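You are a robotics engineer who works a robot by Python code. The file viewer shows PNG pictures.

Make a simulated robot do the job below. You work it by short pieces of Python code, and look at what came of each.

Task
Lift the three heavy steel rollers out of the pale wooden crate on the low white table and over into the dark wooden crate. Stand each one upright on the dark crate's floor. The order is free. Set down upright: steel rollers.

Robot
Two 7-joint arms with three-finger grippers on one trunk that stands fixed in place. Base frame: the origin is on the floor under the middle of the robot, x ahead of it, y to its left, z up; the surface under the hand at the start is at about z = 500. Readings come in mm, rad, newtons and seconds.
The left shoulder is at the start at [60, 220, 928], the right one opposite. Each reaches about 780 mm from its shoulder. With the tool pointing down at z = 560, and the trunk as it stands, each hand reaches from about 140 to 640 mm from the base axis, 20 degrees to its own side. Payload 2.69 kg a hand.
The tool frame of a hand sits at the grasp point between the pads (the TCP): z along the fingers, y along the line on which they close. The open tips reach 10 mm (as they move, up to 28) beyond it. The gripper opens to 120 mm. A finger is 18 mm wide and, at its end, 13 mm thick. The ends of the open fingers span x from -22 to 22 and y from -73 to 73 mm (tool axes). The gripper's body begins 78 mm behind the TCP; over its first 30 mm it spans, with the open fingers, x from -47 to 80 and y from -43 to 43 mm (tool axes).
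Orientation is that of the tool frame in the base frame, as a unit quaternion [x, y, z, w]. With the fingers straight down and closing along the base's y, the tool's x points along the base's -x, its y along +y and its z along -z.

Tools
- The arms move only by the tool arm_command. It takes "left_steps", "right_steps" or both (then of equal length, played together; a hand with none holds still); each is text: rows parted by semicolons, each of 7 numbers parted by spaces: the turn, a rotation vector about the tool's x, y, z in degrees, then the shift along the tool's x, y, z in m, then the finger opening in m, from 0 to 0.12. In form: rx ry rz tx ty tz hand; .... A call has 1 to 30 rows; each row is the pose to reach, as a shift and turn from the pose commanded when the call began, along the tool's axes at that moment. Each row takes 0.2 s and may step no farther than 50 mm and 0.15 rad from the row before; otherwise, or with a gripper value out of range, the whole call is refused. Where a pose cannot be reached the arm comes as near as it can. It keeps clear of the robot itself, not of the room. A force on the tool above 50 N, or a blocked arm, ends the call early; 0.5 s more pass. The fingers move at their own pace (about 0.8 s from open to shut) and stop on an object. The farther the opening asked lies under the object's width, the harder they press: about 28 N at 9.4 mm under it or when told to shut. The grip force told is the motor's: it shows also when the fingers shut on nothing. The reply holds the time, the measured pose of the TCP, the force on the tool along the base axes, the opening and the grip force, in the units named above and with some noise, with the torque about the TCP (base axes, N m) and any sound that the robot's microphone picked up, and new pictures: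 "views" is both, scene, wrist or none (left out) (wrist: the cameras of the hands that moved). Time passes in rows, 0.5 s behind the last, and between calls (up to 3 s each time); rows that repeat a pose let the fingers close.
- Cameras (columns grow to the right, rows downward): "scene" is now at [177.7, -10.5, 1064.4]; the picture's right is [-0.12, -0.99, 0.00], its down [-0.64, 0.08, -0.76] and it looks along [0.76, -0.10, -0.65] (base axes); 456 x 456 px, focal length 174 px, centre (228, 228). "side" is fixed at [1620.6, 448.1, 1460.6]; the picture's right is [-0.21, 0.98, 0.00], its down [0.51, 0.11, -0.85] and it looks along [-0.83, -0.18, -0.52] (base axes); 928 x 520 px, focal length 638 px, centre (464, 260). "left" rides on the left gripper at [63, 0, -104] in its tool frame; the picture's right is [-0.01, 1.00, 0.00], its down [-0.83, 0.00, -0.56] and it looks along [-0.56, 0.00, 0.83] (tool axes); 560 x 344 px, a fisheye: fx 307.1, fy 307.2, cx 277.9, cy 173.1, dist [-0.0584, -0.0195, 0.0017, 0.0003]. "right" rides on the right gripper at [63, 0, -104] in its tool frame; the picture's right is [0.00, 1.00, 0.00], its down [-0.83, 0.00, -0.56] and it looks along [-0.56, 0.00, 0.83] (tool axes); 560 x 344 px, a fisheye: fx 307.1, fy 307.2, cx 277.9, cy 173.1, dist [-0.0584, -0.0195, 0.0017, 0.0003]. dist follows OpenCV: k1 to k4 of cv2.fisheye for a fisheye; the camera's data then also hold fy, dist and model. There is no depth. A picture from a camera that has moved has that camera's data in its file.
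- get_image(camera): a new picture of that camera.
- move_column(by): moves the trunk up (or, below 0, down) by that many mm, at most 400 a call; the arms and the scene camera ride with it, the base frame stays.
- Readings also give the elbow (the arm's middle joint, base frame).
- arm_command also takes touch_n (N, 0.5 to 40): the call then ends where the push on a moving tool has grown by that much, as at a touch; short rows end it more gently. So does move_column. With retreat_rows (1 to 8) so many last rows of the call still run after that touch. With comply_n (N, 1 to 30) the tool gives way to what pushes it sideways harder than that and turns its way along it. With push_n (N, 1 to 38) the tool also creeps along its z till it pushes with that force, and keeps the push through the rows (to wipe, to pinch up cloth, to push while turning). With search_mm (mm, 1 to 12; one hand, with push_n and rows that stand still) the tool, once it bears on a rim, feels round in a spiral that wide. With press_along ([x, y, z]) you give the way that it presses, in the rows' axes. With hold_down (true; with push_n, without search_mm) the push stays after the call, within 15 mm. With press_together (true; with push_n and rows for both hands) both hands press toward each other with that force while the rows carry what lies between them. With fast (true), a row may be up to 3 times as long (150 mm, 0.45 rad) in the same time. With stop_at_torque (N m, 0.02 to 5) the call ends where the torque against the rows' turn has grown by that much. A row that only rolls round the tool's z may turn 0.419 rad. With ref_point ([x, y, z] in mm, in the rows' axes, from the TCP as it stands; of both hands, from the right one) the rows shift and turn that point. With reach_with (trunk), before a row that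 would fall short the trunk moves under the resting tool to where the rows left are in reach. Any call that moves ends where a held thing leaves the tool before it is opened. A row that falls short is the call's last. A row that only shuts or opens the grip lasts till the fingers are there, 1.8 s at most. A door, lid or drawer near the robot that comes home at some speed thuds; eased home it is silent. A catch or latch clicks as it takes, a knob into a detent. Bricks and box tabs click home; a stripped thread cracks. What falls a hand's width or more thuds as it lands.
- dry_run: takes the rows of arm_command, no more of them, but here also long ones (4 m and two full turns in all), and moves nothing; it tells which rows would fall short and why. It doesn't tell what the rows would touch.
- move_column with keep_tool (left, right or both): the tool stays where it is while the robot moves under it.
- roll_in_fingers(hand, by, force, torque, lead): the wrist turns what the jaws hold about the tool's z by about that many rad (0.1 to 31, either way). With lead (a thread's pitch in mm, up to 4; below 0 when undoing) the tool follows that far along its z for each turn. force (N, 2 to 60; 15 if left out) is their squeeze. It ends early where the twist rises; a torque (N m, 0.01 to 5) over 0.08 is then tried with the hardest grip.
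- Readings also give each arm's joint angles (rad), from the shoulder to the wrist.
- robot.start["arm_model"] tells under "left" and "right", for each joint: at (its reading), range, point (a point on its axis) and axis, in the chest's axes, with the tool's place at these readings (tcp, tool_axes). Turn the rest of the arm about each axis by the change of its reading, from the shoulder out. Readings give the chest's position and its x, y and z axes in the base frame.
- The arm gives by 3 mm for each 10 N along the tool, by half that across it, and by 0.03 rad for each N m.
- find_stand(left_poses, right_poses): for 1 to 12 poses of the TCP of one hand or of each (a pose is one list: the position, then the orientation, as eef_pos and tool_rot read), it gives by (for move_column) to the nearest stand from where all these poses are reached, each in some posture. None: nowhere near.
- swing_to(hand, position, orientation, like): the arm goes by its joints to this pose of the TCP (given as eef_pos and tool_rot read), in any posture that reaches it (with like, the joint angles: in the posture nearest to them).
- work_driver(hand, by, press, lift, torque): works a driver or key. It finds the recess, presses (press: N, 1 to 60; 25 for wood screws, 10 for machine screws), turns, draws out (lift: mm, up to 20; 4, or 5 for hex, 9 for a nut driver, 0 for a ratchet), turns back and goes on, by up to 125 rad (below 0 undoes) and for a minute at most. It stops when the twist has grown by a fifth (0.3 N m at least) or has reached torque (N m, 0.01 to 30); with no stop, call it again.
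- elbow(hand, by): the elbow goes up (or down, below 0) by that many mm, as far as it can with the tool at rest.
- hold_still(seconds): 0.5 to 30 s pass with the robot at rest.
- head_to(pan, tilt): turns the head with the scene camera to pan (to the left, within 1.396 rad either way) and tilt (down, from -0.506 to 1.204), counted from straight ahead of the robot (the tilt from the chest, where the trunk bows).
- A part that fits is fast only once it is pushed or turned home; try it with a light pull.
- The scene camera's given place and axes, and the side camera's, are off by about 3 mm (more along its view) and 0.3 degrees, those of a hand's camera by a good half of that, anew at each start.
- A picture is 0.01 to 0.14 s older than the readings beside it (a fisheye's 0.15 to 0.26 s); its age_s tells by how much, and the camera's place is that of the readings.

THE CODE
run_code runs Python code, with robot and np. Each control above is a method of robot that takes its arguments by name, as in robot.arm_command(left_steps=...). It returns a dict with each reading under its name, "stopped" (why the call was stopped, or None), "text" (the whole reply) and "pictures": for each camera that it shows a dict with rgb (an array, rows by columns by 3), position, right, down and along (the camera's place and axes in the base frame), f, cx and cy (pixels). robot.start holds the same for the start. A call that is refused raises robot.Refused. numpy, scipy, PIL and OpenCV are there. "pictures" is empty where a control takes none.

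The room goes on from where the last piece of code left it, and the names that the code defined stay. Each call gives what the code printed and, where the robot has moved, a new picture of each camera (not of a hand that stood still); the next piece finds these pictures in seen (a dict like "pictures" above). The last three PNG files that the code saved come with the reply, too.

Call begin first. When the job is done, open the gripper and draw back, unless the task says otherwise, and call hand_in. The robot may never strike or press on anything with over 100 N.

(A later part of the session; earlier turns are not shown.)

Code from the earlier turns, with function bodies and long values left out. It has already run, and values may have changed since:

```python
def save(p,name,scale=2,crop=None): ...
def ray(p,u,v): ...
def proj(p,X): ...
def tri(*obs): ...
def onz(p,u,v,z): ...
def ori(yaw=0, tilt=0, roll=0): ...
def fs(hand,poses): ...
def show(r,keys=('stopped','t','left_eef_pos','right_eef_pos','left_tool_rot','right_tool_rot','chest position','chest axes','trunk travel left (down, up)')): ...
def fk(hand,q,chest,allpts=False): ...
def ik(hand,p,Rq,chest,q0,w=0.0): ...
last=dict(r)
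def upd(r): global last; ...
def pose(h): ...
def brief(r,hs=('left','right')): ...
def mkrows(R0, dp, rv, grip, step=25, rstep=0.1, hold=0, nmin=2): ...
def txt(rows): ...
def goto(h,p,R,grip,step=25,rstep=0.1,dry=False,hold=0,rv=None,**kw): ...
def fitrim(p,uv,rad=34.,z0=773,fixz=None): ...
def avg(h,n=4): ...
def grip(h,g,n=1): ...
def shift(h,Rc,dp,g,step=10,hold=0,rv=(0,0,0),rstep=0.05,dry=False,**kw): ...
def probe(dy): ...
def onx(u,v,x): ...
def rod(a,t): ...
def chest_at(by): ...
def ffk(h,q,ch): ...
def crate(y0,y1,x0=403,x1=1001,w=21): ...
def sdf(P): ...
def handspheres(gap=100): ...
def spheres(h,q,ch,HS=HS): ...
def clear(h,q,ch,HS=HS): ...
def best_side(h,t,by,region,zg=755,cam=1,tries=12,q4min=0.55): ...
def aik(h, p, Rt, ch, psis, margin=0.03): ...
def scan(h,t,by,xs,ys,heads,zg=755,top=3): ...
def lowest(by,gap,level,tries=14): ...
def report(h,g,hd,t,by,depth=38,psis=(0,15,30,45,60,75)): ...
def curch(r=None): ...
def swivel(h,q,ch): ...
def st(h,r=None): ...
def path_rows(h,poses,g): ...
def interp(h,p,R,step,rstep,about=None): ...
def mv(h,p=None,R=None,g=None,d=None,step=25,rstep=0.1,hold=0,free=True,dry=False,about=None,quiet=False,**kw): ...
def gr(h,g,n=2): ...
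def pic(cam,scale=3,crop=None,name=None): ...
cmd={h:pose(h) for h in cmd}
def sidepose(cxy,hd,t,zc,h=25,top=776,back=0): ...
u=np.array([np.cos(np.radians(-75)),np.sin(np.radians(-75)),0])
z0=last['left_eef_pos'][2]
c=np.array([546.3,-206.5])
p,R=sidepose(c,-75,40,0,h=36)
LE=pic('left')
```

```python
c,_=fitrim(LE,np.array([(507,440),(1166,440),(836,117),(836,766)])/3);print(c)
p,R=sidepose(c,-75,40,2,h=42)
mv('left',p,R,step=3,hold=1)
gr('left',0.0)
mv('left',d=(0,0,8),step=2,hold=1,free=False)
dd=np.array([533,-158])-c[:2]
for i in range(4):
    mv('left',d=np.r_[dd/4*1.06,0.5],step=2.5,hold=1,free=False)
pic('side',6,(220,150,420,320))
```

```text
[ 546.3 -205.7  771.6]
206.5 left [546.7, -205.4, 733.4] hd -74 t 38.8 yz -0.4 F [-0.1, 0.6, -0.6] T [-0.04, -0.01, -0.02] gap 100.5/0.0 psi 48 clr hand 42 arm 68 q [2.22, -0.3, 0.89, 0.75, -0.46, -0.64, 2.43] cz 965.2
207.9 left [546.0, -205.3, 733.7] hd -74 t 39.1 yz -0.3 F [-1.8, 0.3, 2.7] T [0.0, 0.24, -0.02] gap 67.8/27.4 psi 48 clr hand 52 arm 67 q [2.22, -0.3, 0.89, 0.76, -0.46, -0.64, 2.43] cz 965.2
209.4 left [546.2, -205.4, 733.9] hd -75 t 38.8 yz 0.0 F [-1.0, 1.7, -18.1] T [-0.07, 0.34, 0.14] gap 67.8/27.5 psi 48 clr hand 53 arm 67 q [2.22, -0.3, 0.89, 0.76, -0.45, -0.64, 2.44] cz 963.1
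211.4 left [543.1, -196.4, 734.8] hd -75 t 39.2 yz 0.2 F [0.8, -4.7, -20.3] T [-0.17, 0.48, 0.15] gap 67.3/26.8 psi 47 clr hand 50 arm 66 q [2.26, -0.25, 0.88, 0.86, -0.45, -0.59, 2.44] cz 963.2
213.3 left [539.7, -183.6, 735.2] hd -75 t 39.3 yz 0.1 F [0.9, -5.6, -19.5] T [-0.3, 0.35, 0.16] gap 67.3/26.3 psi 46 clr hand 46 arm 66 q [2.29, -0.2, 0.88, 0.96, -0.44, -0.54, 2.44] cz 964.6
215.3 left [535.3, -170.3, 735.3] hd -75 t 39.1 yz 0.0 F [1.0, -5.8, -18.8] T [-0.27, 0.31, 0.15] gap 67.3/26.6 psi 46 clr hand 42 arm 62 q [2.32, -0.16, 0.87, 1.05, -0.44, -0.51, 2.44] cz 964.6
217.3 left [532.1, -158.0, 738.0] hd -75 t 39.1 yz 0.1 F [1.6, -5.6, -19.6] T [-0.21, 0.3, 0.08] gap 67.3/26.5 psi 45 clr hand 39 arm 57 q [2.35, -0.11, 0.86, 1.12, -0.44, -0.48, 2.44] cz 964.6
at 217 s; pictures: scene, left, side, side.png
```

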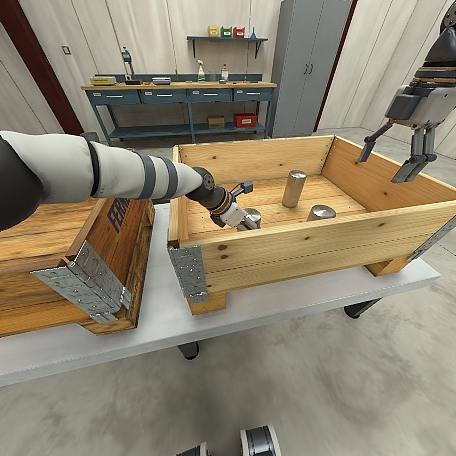

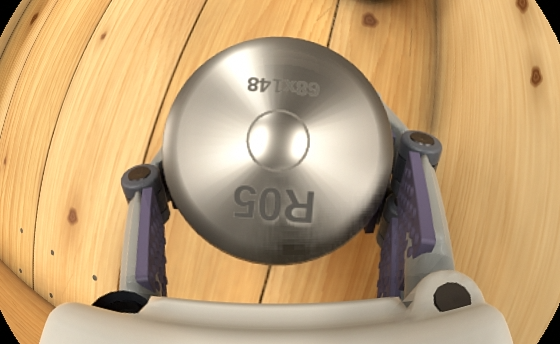

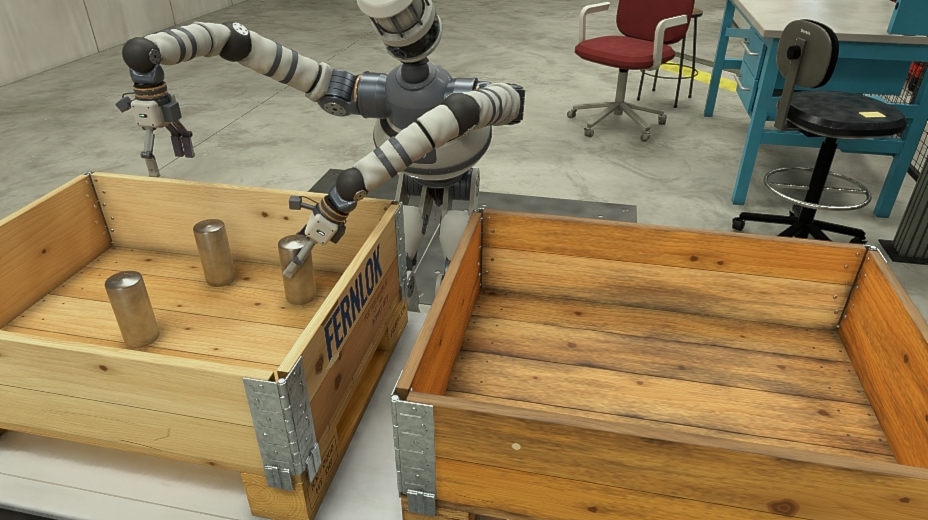

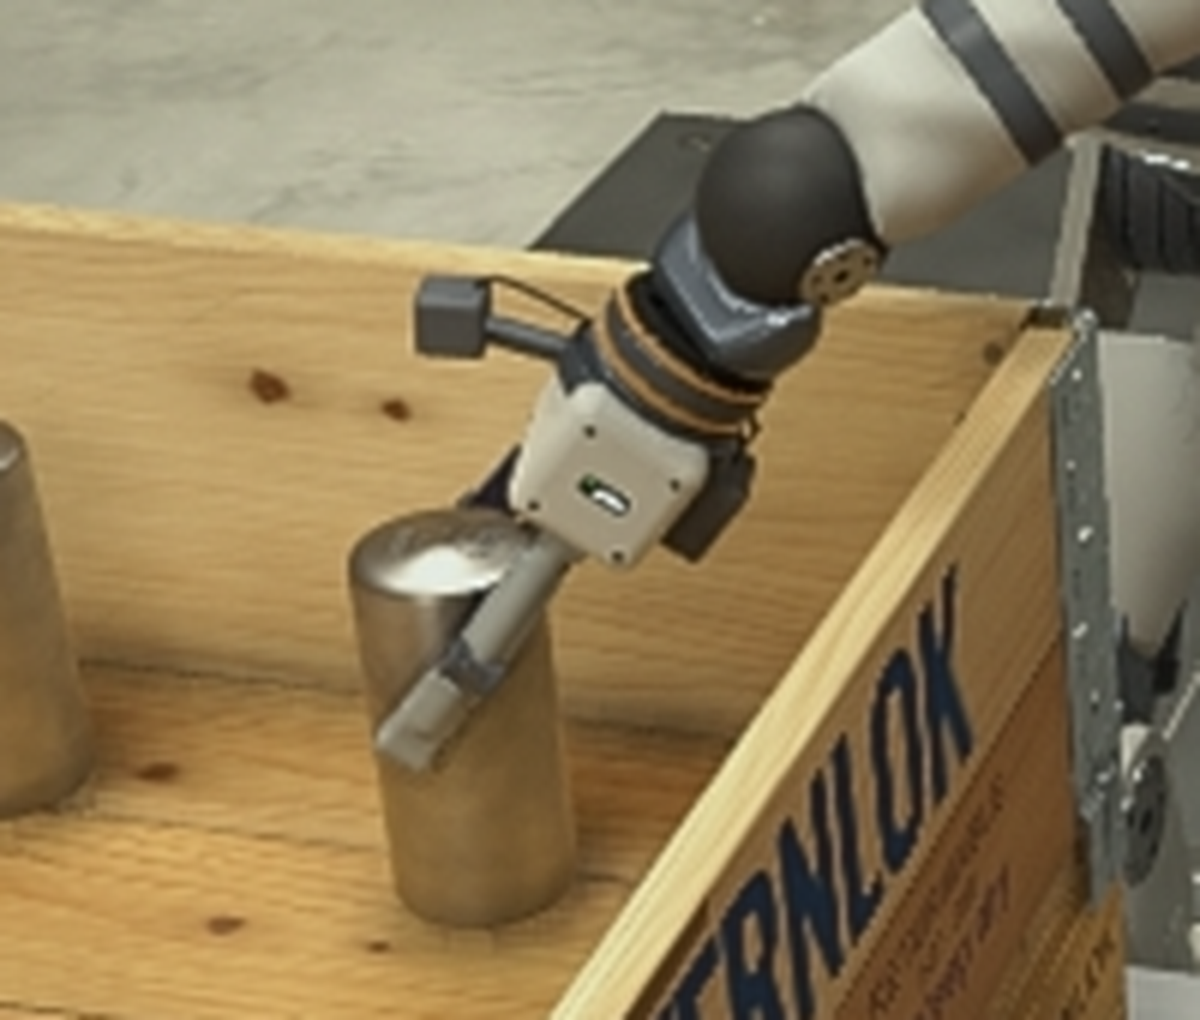

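```python
mv('left',d=(0.5,-2,-7),step=2,hold=1,free=False)
gr('left',0.088)
def palmpose(c,hd,dl,t,xq,pz=76.4,fz=629):
    u=np.array([np.cos(np.radians(hd)),np.sin(np.radians(hd)),0]);z=np.array([0,0,1.]);d=np.radians(dl)
    Q=np.array([c[0],c[1],fz])+33*u+66*(-np.cos(d)*u+np.sin(d)*z)+146*(np.sin(d)*u+np.cos(d)*z)
    R=ori(hd,t,180);return Q-R.apply([xq,0,-pz]),R
def chk(h,p,R,psis=(15,30,45,60),gap=88,ch=None):
    ch=ch or curch();o=[];qn=np.array(last[h+'_joint angles'])
    for psi,q in aik(h,np.array(p,float),R.as_matrix(),ch,np.radians(psis),margin=0.02):
        if q[5]<0: o.append((round(np.degrees(psi)),round(clear(h,q,ch,handspheres(gap)).min()),q.round(2).tolist()))
    return o
c=np.array([532.5,-158.5])
for dl,t,xq in ((0,46,12),(6,52,12),(12,57,14),(18,62,16)):
    p,R=palmpose(c,-75,dl,t,xq);print(dl,t,p.round(1),chk('left',p,R,(30,45)))
LE=pic('left')
```

```text
218.8 left [534.1, -158.5, 736.2] hd -75 t 39.4 yz 0.6 F [3.7, -2.6, -5.0] T [-0.14, 0.73, 0.1] gap 67.3/26.3 psi 46 clr hand 43 arm 57 q [2.34, -0.12, 0.86, 1.1, -0.44, -0.49, 2.43] cz 965.3
220.2 left [534.2, -158.6, 737.2] hd -75 t 39.5 yz 0.4 F [-0.2, 0.1, 0.0] T [-0.01, -0.02, 0.0] gap 88.0/0.1 psi 46 clr hand 36 arm 56 q [2.34, -0.11, 0.86, 1.1, -0.44, -0.48, 2.43] cz 964.7
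0 46 [ 536.  -171.7  713.3] [(30, 23, [2.35, -0.23, 0.6, 1.09, 0.44, -0.37, 1.73]), (45, 21, [2.26, -0.13, 0.82, 1.09, -0.16, -0.35, 2.13])]
6 52 [ 541.7 -192.7  724.6] [(30, 22, [2.32, -0.25, 0.6, 1.05, 0.71, -0.37, 1.48]), (45, 19, [2.24, -0.15, 0.81, 1.05, 0.14, -0.32, 1.85])]
12 57 [ 546.8 -211.9  732.2] [(30, 21, [2.28, -0.28, 0.59, 0.98, 0.91, -0.4, 1.31]), (45, 16, [2.2, -0.19, 0.8, 0.98, 0.41, -0.32, 1.59])]
18 62 [ 552.  -231.2  738.3] [(30, 18, [2.23, -0.32, 0.57, 0.89, 1.06, -0.44, 1.18]), (45, 12, [2.16, -0.24, 0.79, 0.89, 0.64, -0.35, 1.38])]
at 220 s; pictures: scene, left, side, left.png
```

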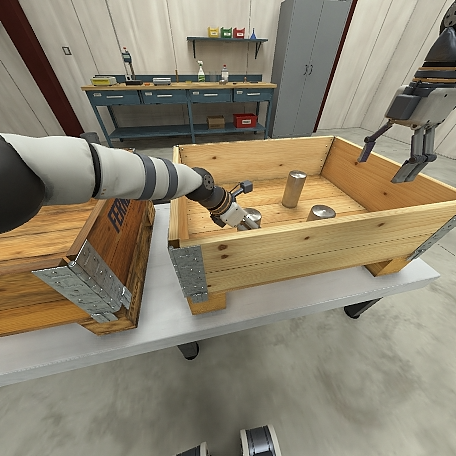

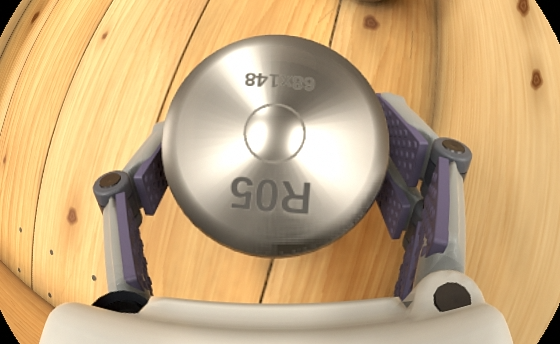

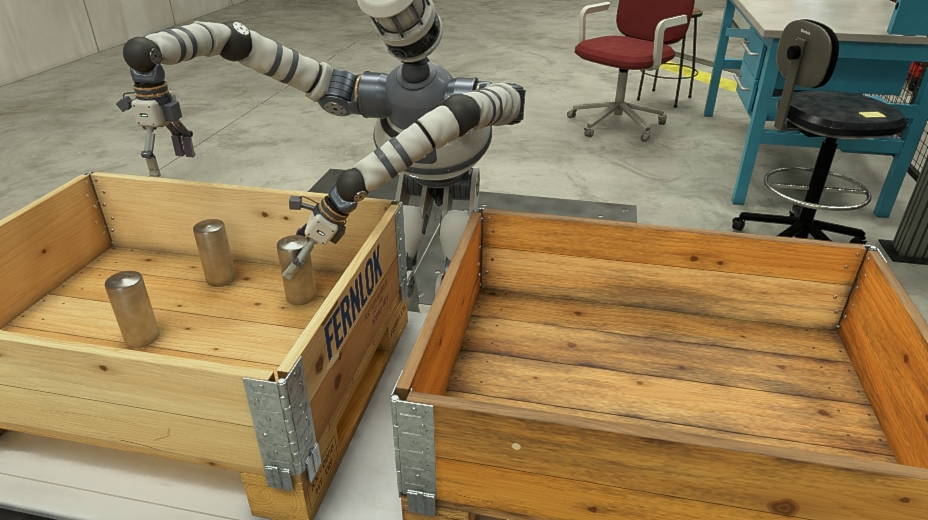

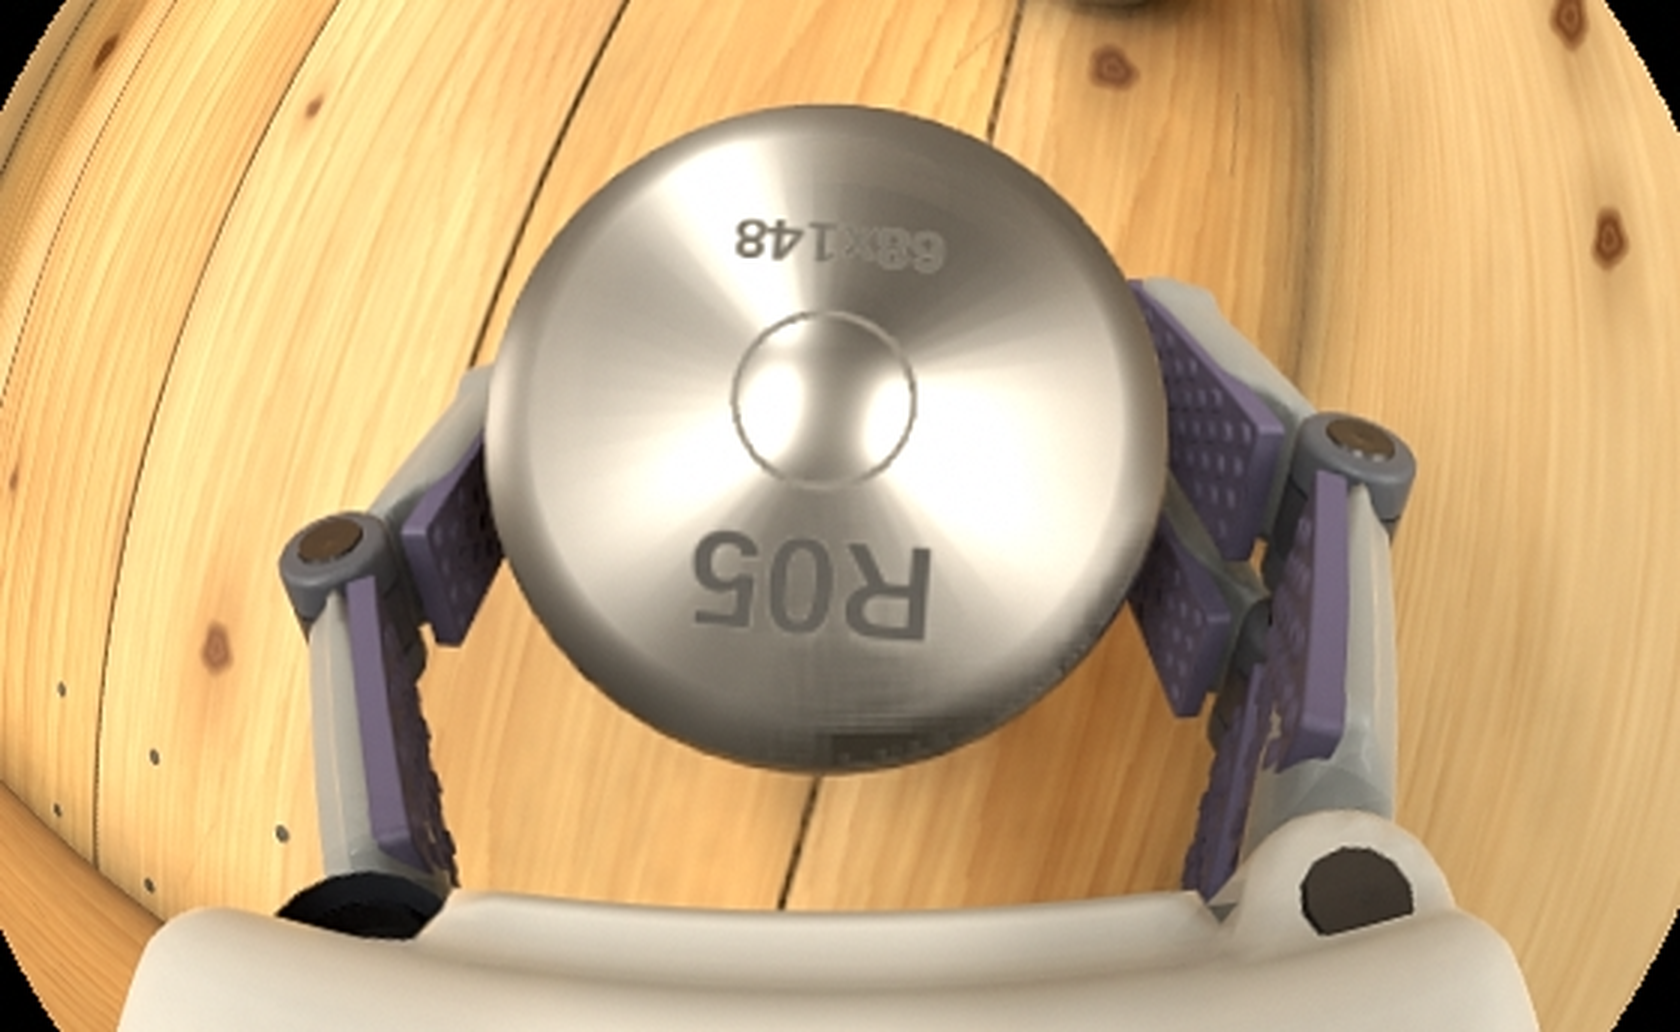

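```python
c,_=fitrim(LE,np.array([(485,440),(1168,440),(826,103),(826,775)])/3);print(c)
cmd['left']=pose('left')
r=upd(robot.elbow(hand='left',by=25)); st('left')
p,R=palmpose(c,-75,0,46,12)
mv('left',p-6*u+[0,0,2],R,step=4,rstep=0.04,touch_n=4)
mv('left',p+4*u,R,step=1.5,touch_n=3)
gr('left',0.078)
for dl,t,xq in ((3,49,12),(6,52,12),(9,54.5,13),(12,57,14),(15,59.5,15)):
    p,R=palmpose(c,-75,dl,t,xq); r=mv('left',p,R,step=2.5,rstep=0.02,hold=2,free=False)
    if np.linalg.norm(r['left_contact_force'])>20: break
pic('side',6,(220,150,420,320)); LF=pic('left')
```

```text
[ 535.9 -158.5  773.5]
221.3 left [534.0, -158.6, 736.7] hd -74 t 39.0 yz -0.5 F [0.1, -0.5, 0.5] T [0.01, 0.0, -0.02] gap 88.0/0.1 psi 31 clr hand 35 arm 58 q [2.43, -0.21, 0.65, 1.11, 0.02, -0.46, 2.14] cz 964.2
223.2 left [536.3, -163.0, 715.8] hd -74 t 45.2 yz -1.1 F [0.4, -0.3, -0.1] T [0.0, 0.01, 0.0] gap 88.0/0.0 psi 40 clr hand 22 arm 20 q [2.31, -0.14, 0.74, 1.12, 0.0, -0.34, 2.01] cz 964.2
225.4 left [537.7, -170.4, 713.1] hd -75 t 45.6 yz -0.6 F [-0.2, -0.7, 1.1] T [0.01, -0.02, -0.01] gap 88.0/0.1 psi 40 clr hand 26 arm 22 q [2.29, -0.16, 0.75, 1.09, 0.01, -0.35, 2.01] cz 964.2 STOP stopped in row 8 (left hand): the force on the tool changed by as much as was asked; the commanded pose now lies on the row's line, as far along as the tool got
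  >> stopped in row 8 (left hand): the force on the tool changed by as much as was asked; the commanded pose now lies on the row's line, as far along as the tool got
226.2 left [537.8, -170.4, 713.1] hd -75 t 45.6 yz -0.6 F [-0.5, -0.3, 0.0] T [0.0, 0.03, 0.0] gap 78.0/0.2 psi 40 clr hand 26 arm 22 q [2.29, -0.16, 0.75, 1.09, 0.01, -0.35, 2.01] cz 964.2
228.2 left [543.4, -180.6, 719.5] hd -75 t 49.5 yz -0.1 F [-2.0, 8.0, 1.0] T [-0.44, -0.2, 0.0] gap 78.0/0.1 psi 45 clr hand 24 arm 19 q [2.25, -0.13, 0.81, 1.06, 0.02, -0.33, 1.96] cz 964.8
230.1 left [546.7, -190.8, 724.8] hd -75 t 52.2 yz -0.2 F [-0.9, 7.8, 0.5] T [-0.41, -0.07, -0.04] gap 78.0/0.1 psi 48 clr hand 25 arm 17 q [2.21, -0.13, 0.86, 1.03, 0.02, -0.33, 1.92] cz 964.8
232.0 left [548.3, -200.1, 730.3] hd -75 t 54.5 yz -0.0 F [-1.0, 7.7, 3.4] T [-0.19, 0.01, -0.04] gap 78.0/0.1 psi 51 clr hand 28 arm 16 q [2.18, -0.14, 0.89, 1.0, 0.02, -0.32, 1.89] cz 964.8
233.9 left [550.8, -207.7, 733.6] hd -75 t 57.1 yz -0.1 F [-1.4, 5.2, 3.1] T [-0.2, -0.04, -0.07] gap 78.0/0.0 psi 55 clr hand 30 arm 13 q [2.14, -0.14, 0.94, 0.96, 0.02, -0.32, 1.84] cz 964.8
235.9 left [554.8, -219.5, 738.6] hd -75 t 59.6 yz -0.3 F [-1.1, 4.9, 6.4] T [0.09, 0.1, -0.04] gap 78.0/0.1 psi 57 clr hand 34 arm 11 q [2.11, -0.16, 0.98, 0.91, 0.02, -0.32, 1.81] cz 964.8
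at 236 s; pictures: scene, left, side, side.png, left.png
```

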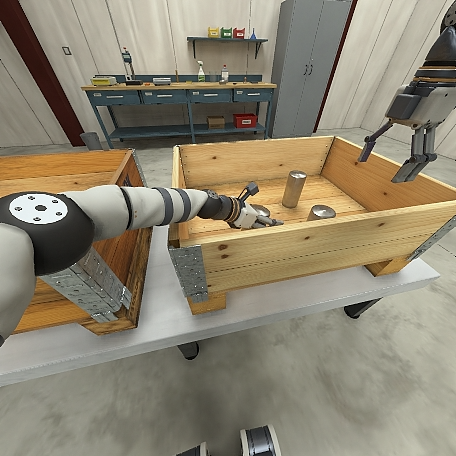

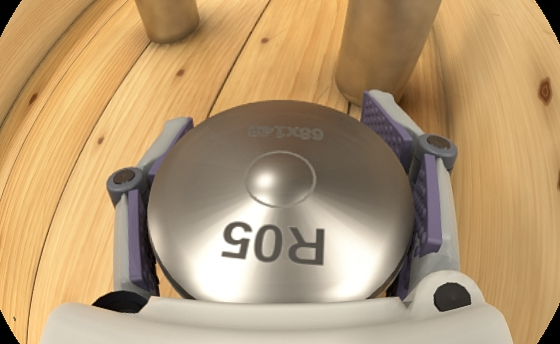

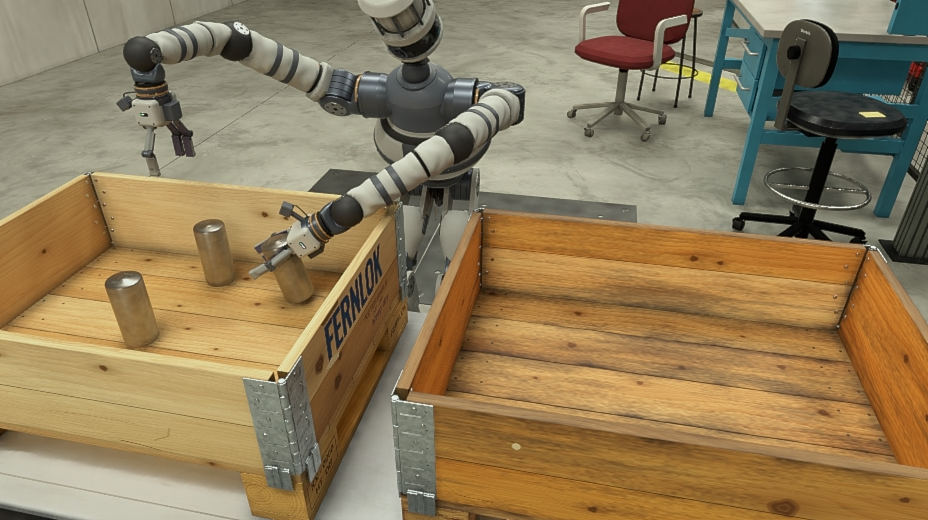

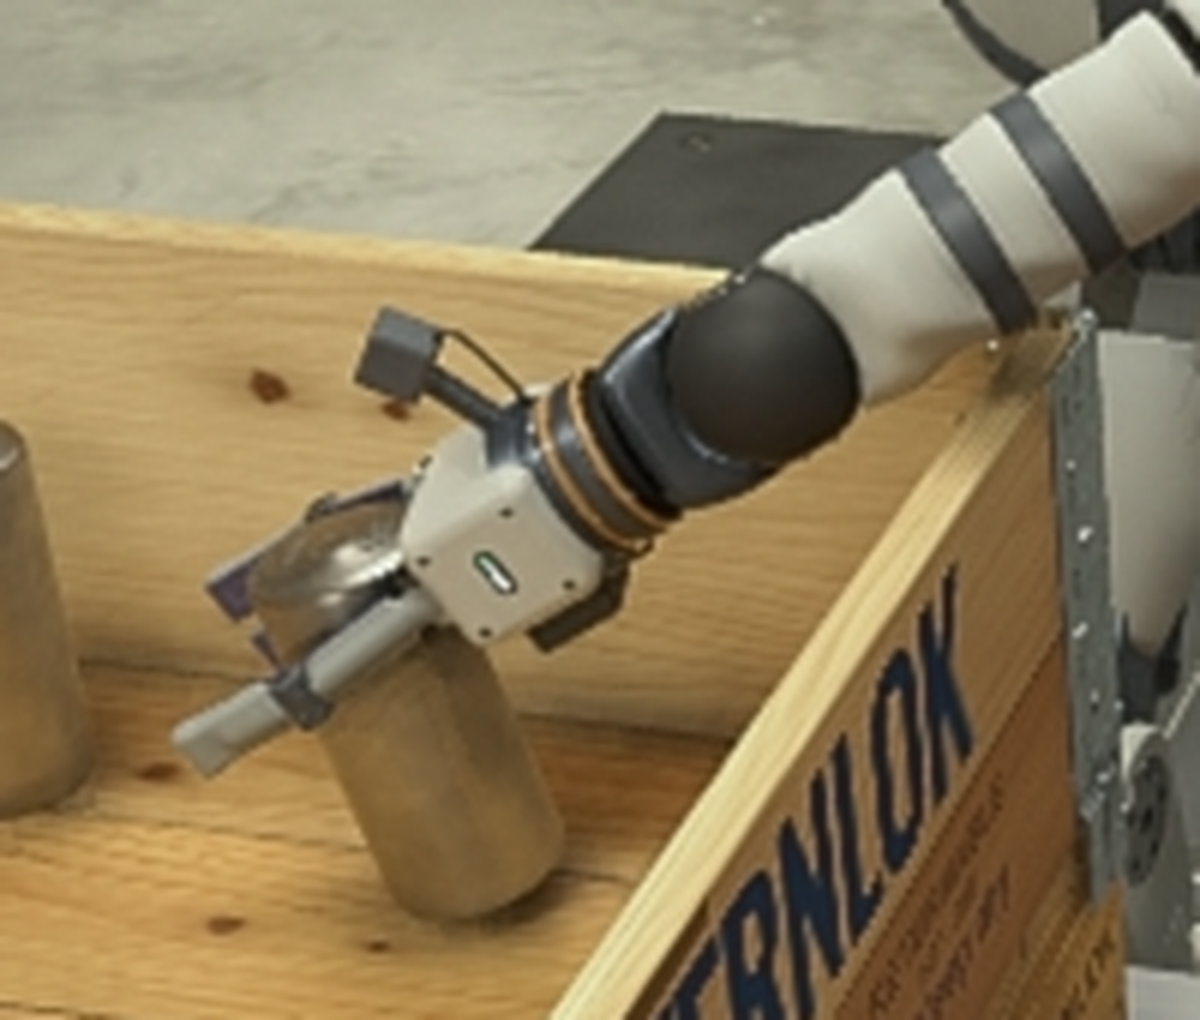

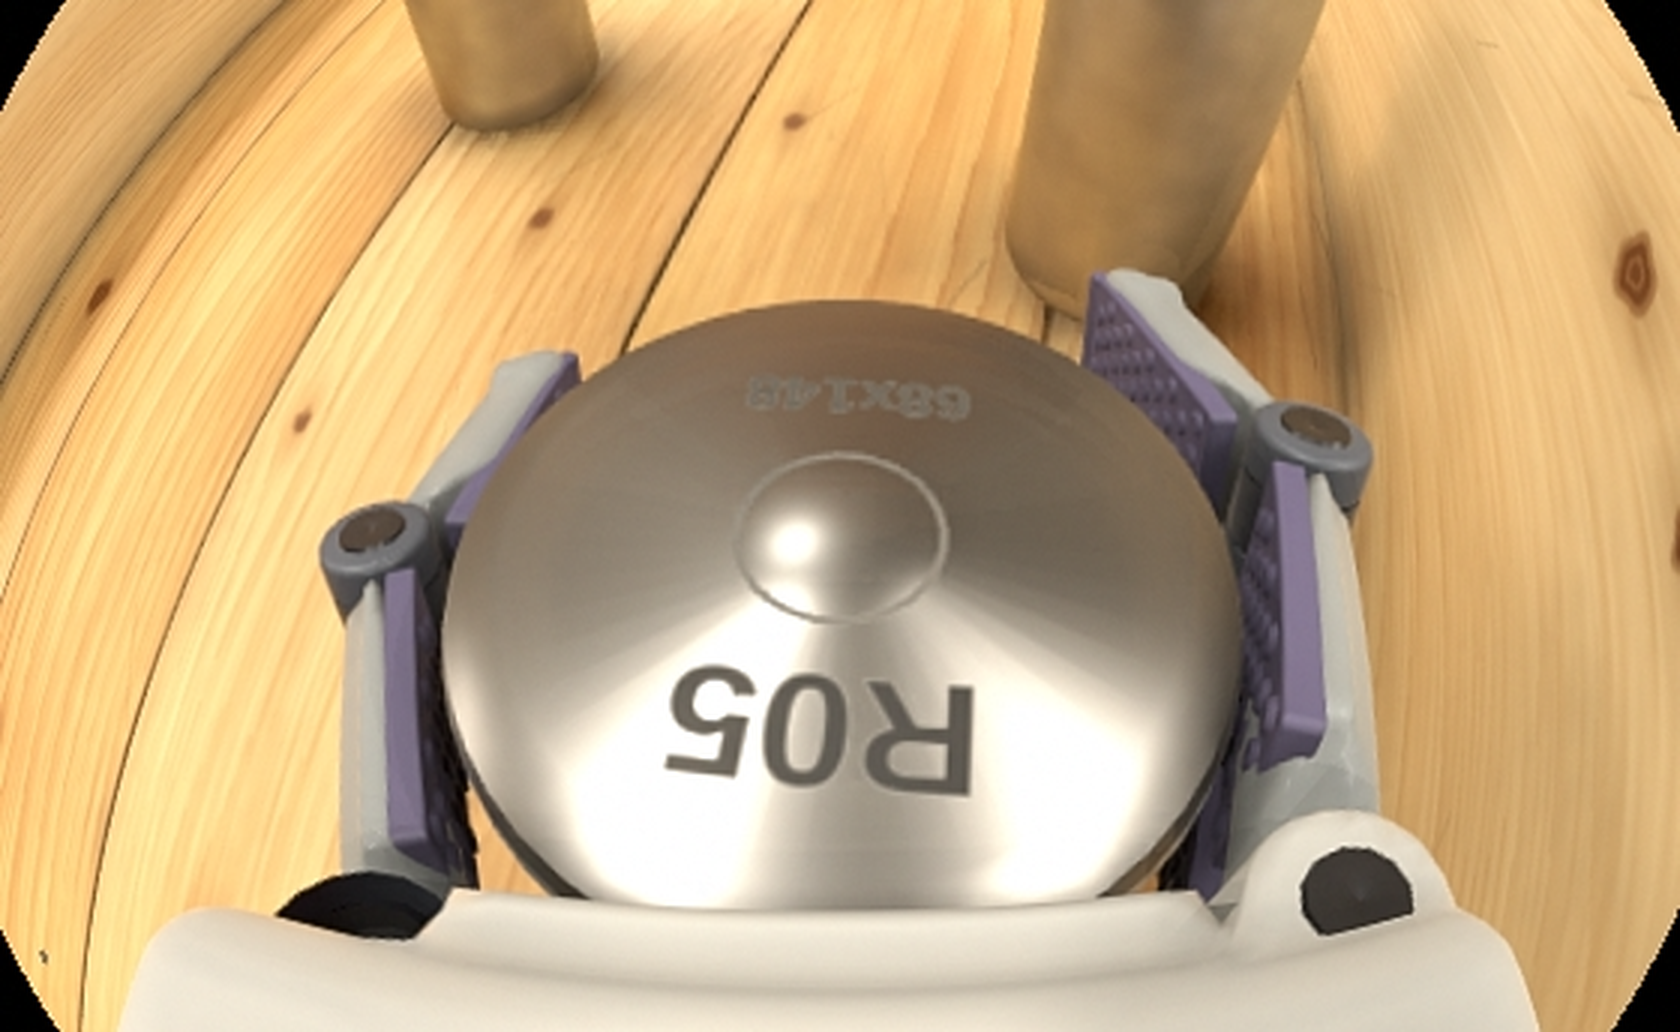

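```python
r=upd(robot.elbow(hand='left',by=40)); st('left')
p,R=palmpose(c,-75,17.5,63,17); r=mv('left',p,R,step=2.5,rstep=0.02,hold=2,free=False)
gr('left',0.0,3)
pic('side',6,(220,150,420,320)); LF=pic('left')
```

```text
237.3 left [553.4, -221.0, 738.7] hd -75 t 59.4 yz 0.0 F [0.2, 4.7, 7.6] T [0.14, 0.1, -0.06] gap 78.0/0.2 psi 26 clr hand 35 arm 24 q [2.27, -0.33, 0.51, 0.9, 1.04, -0.47, 1.25] cz 964.3
238.9 left [557.5, -227.8, 742.3] hd -75 t 62.3 yz -0.2 F [0.6, 4.2, 8.6] T [0.34, 0.15, -0.08] gap 78.0/0.1 psi 29 clr hand 36 arm 20 q [2.23, -0.32, 0.56, 0.88, 1.06, -0.45, 1.19] cz 964.4
240.3 left [556.0, -227.8, 743.2] hd -75 t 62.8 yz 0.4 F [-1.9, 3.0, 9.2] T [0.26, 0.33, -0.01] gap 65.2/17.4 psi 29 clr hand 35 arm 19 q [2.23, -0.32, 0.56, 0.87, 1.05, -0.47, 1.2] cz 964.4
at 240 s; pictures: scene, left, side, side.png, left.png
```

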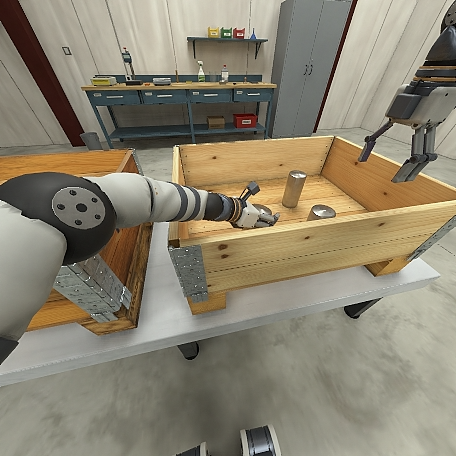

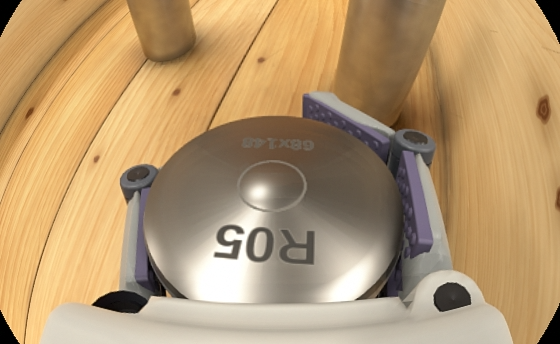

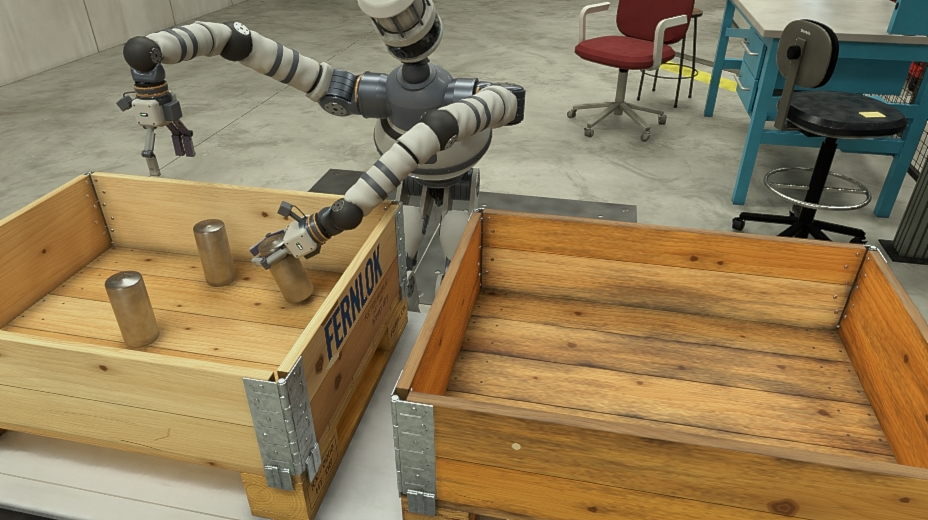

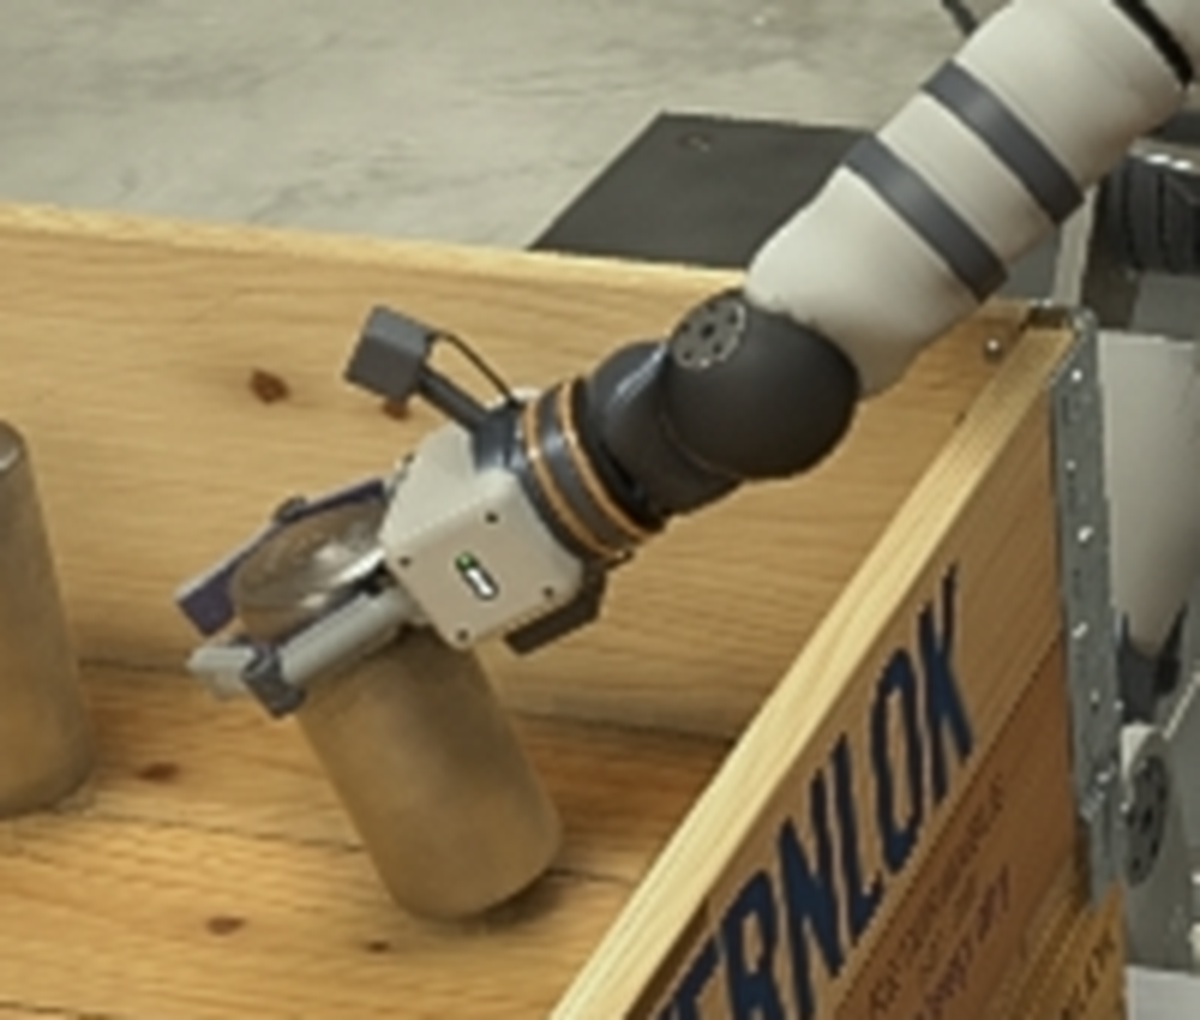

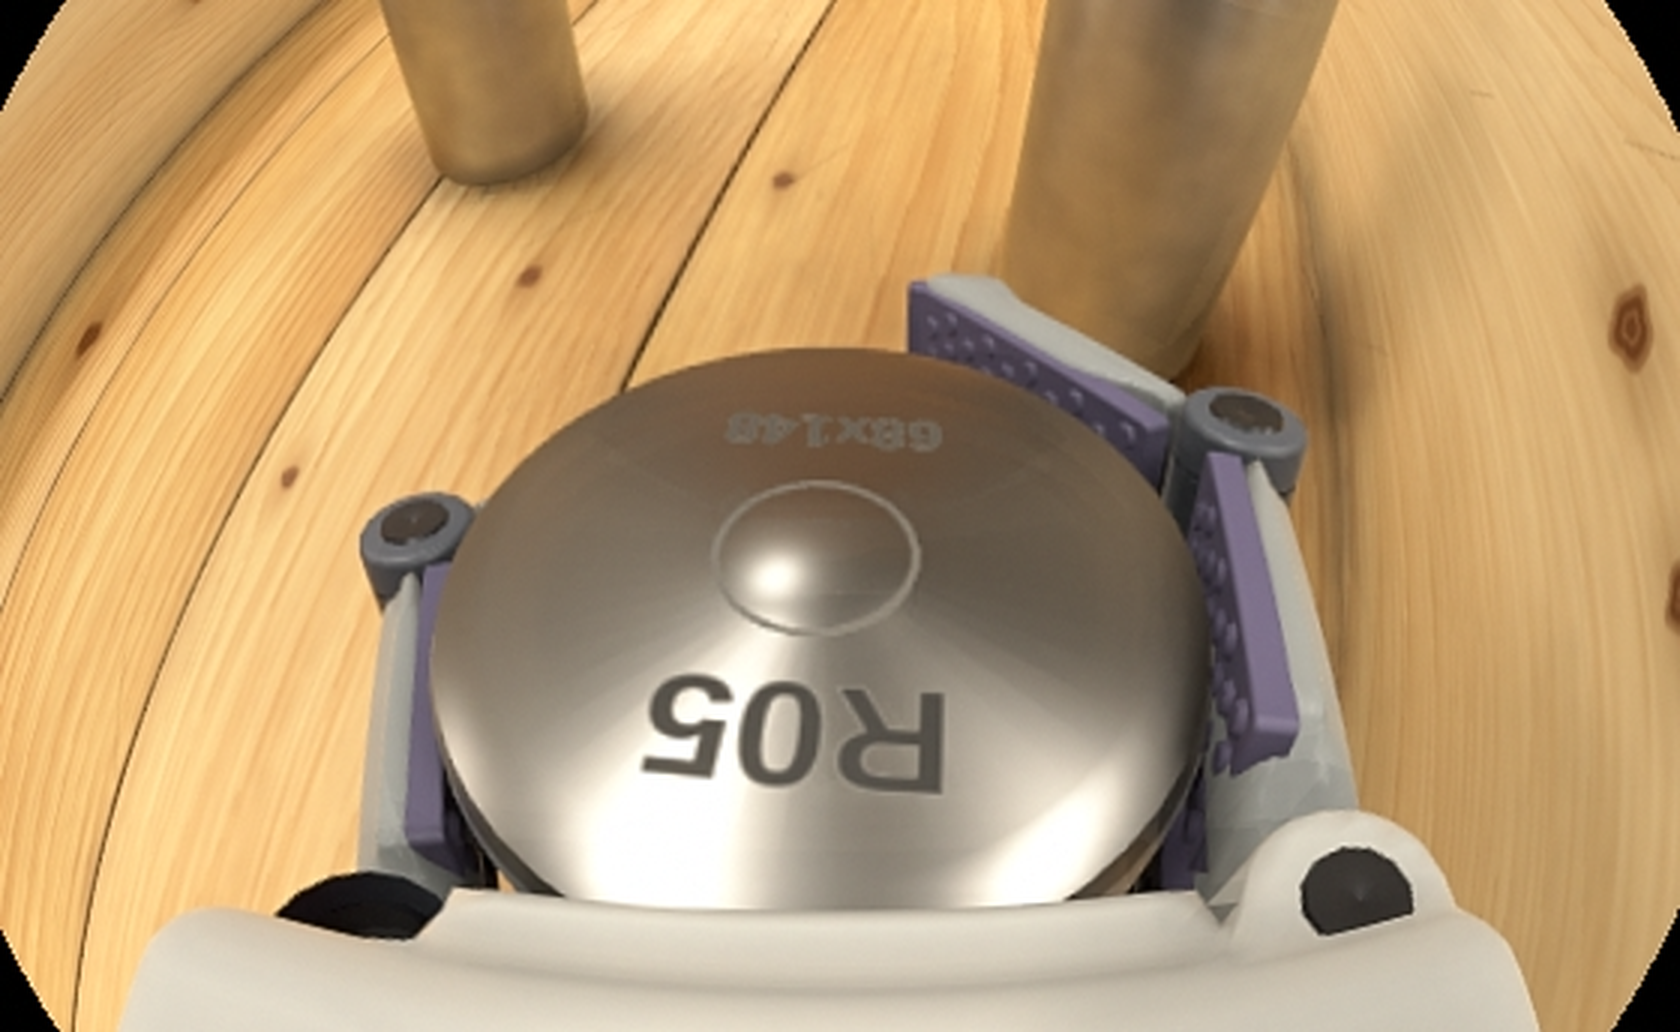

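```python
gr('left',0.0,8)
r=upd(robot.hold_still(seconds=2)); st('left')
gr('left',0.002,1)
gr('left',0.0,5)
LF=pic('left')
```

```text
242.0 left [556.1, -227.8, 743.2] hd -75 t 62.8 yz 0.4 F [-1.6, 3.0, 9.1] T [0.24, 0.35, -0.01] gap 65.2/16.9 psi 30 clr hand 35 arm 18 q [2.22, -0.32, 0.56, 0.87, 1.05, -0.47, 1.2] cz 964.4
244.0 left [556.1, -227.8, 743.2] hd -75 t 62.8 yz 0.4 F [-1.6, 3.7, 9.1] T [0.22, 0.37, 0.02] gap 65.2/16.4 psi 30 clr hand 36 arm 18 q [2.22, -0.32, 0.56, 0.87, 1.05, -0.47, 1.2] cz 964.4
244.4 left [556.1, -227.8, 743.2] hd -75 t 62.8 yz 0.4 F [-1.1, 3.4, 9.2] T [0.19, 0.32, -0.01] gap 65.2/16.8 psi 30 clr hand 36 arm 18 q [2.22, -0.32, 0.56, 0.87, 1.05, -0.47, 1.2] cz 964.4
245.6 left [556.1, -227.8, 743.2] hd -75 t 62.8 yz 0.4 F [-1.2, 3.8, 8.9] T [0.19, 0.36, 0.01] gap 65.2/16.6 psi 30 clr hand 36 arm 18 q [2.22, -0.32, 0.56, 0.87, 1.05, -0.47, 1.2] cz 964.4
at 246 s; pictures: scene, side, left.png
```

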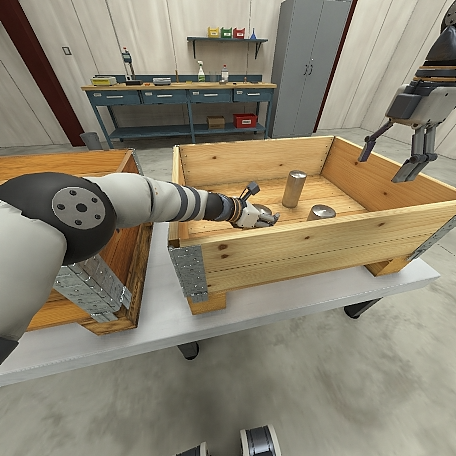

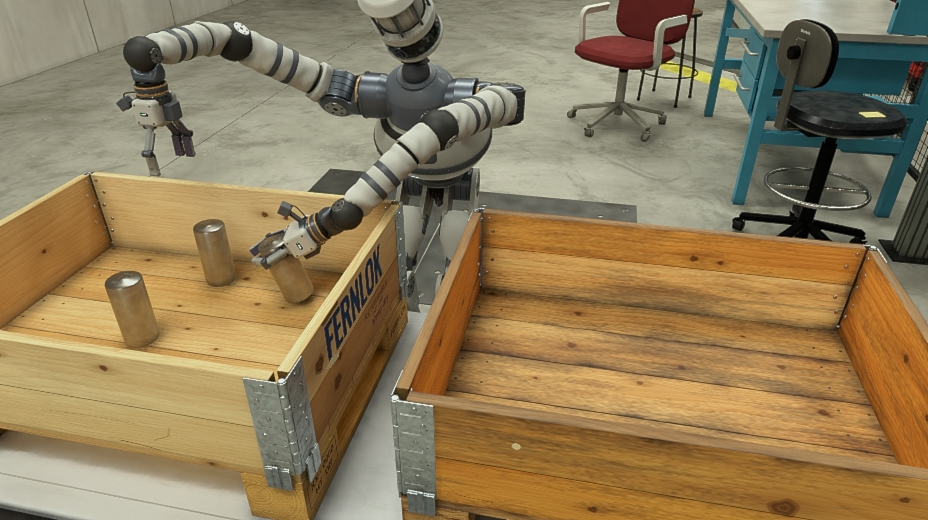

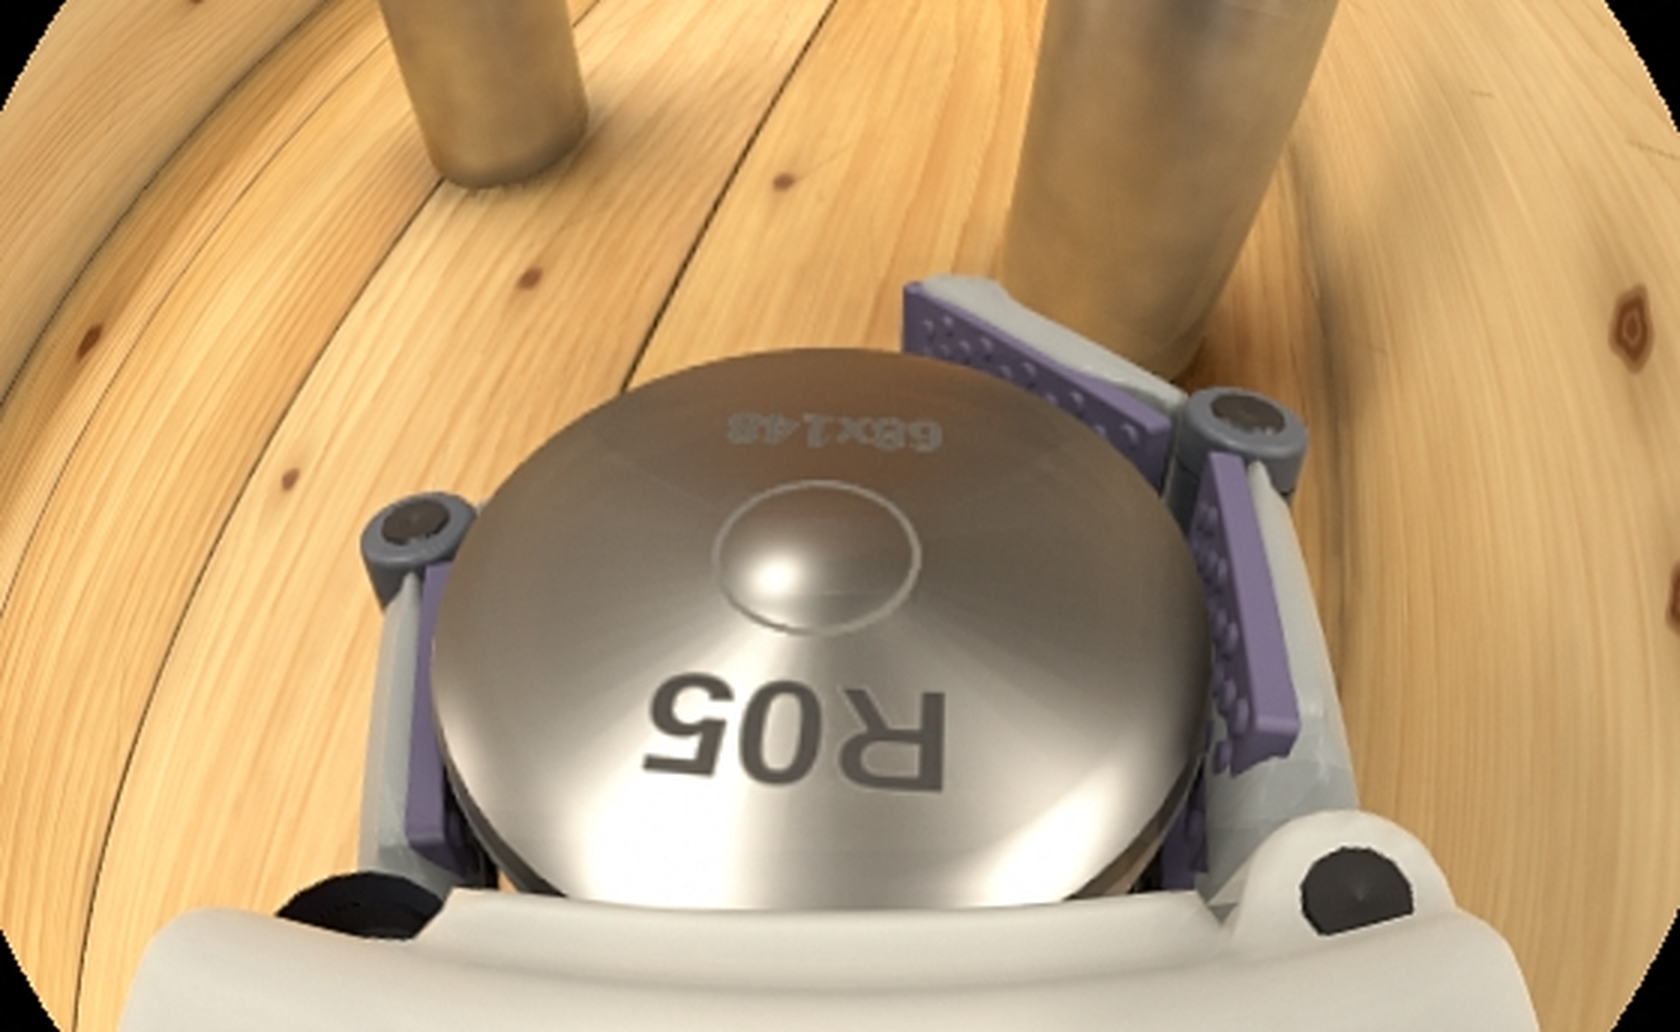

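```python
z0=last['left_eef_pos'][2]
for i in range(12):
    r=mv('left',d=(0,0,2.5),step=1.0,hold=3,free=False)
    if r['stopped'] or r['left_eef_pos'][2]>z0+4.5: break
LD=pic('left'); pic('side',6,(220,150,420,320))
```

```text
247.6 left [555.8, -228.0, 743.2] hd -75 t 62.8 yz 0.2 F [-1.7, 3.9, 6.9] T [0.21, 0.28, -0.02] gap 65.2/17.1 psi 30 clr hand 36 arm 18 q [2.23, -0.31, 0.56, 0.87, 1.06, -0.46, 1.19] cz 964.4
249.3 left [556.0, -230.4, 744.2] hd -75 t 62.9 yz 0.3 F [-1.8, 2.5, -0.6] T [-0.1, 0.17, 0.0] gap 65.2/16.9 psi 30 clr hand 36 arm 18 q [2.22, -0.31, 0.57, 0.87, 1.06, -0.47, 1.19] cz 964.3
251.0 left [556.0, -229.0, 743.9] hd -75 t 63.5 yz 0.4 F [-1.5, 2.7, -5.6] T [-0.36, 0.13, -0.01] gap 65.2/17.0 psi 31 clr hand 34 arm 16 q [2.22, -0.31, 0.58, 0.87, 1.06, -0.47, 1.18] cz 964.3
252.7 left [555.4, -229.6, 743.3] hd -76 t 63.6 yz 0.2 F [-1.4, 3.2, -12.0] T [-0.62, -0.02, 0.0] gap 65.2/17.2 psi 31 clr hand 33 arm 15 q [2.22, -0.3, 0.59, 0.88, 1.06, -0.46, 1.16] cz 964.1
254.4 left [556.7, -230.1, 743.9] hd -75 t 63.9 yz 0.3 F [-0.6, 2.2, -14.6] T [-0.76, -0.05, -0.03] gap 64.8/16.0 psi 32 clr hand 33 arm 15 q [2.22, -0.3, 0.6, 0.88, 1.06, -0.46, 1.16] cz 964.1
256.1 left [557.6, -229.8, 747.4] hd -75 t 64.2 yz 0.4 F [-1.0, 3.7, -17.1] T [-0.85, -0.05, 0.0] gap 64.4/15.7 psi 32 clr hand 34 arm 16 q [2.22, -0.3, 0.6, 0.88, 1.06, -0.46, 1.15] cz 964.1
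257.8 left [558.5, -230.7, 750.9] hd -75 t 64.2 yz 0.1 F [-2.3, 2.8, -17.2] T [-0.8, -0.18, 0.1] gap 64.1/15.5 psi 32 clr hand 35 arm 19 q [2.23, -0.3, 0.6, 0.88, 1.06, -0.46, 1.16] cz 964.1
at 258 s; pictures: scene, left, side, left.png, side.png
```

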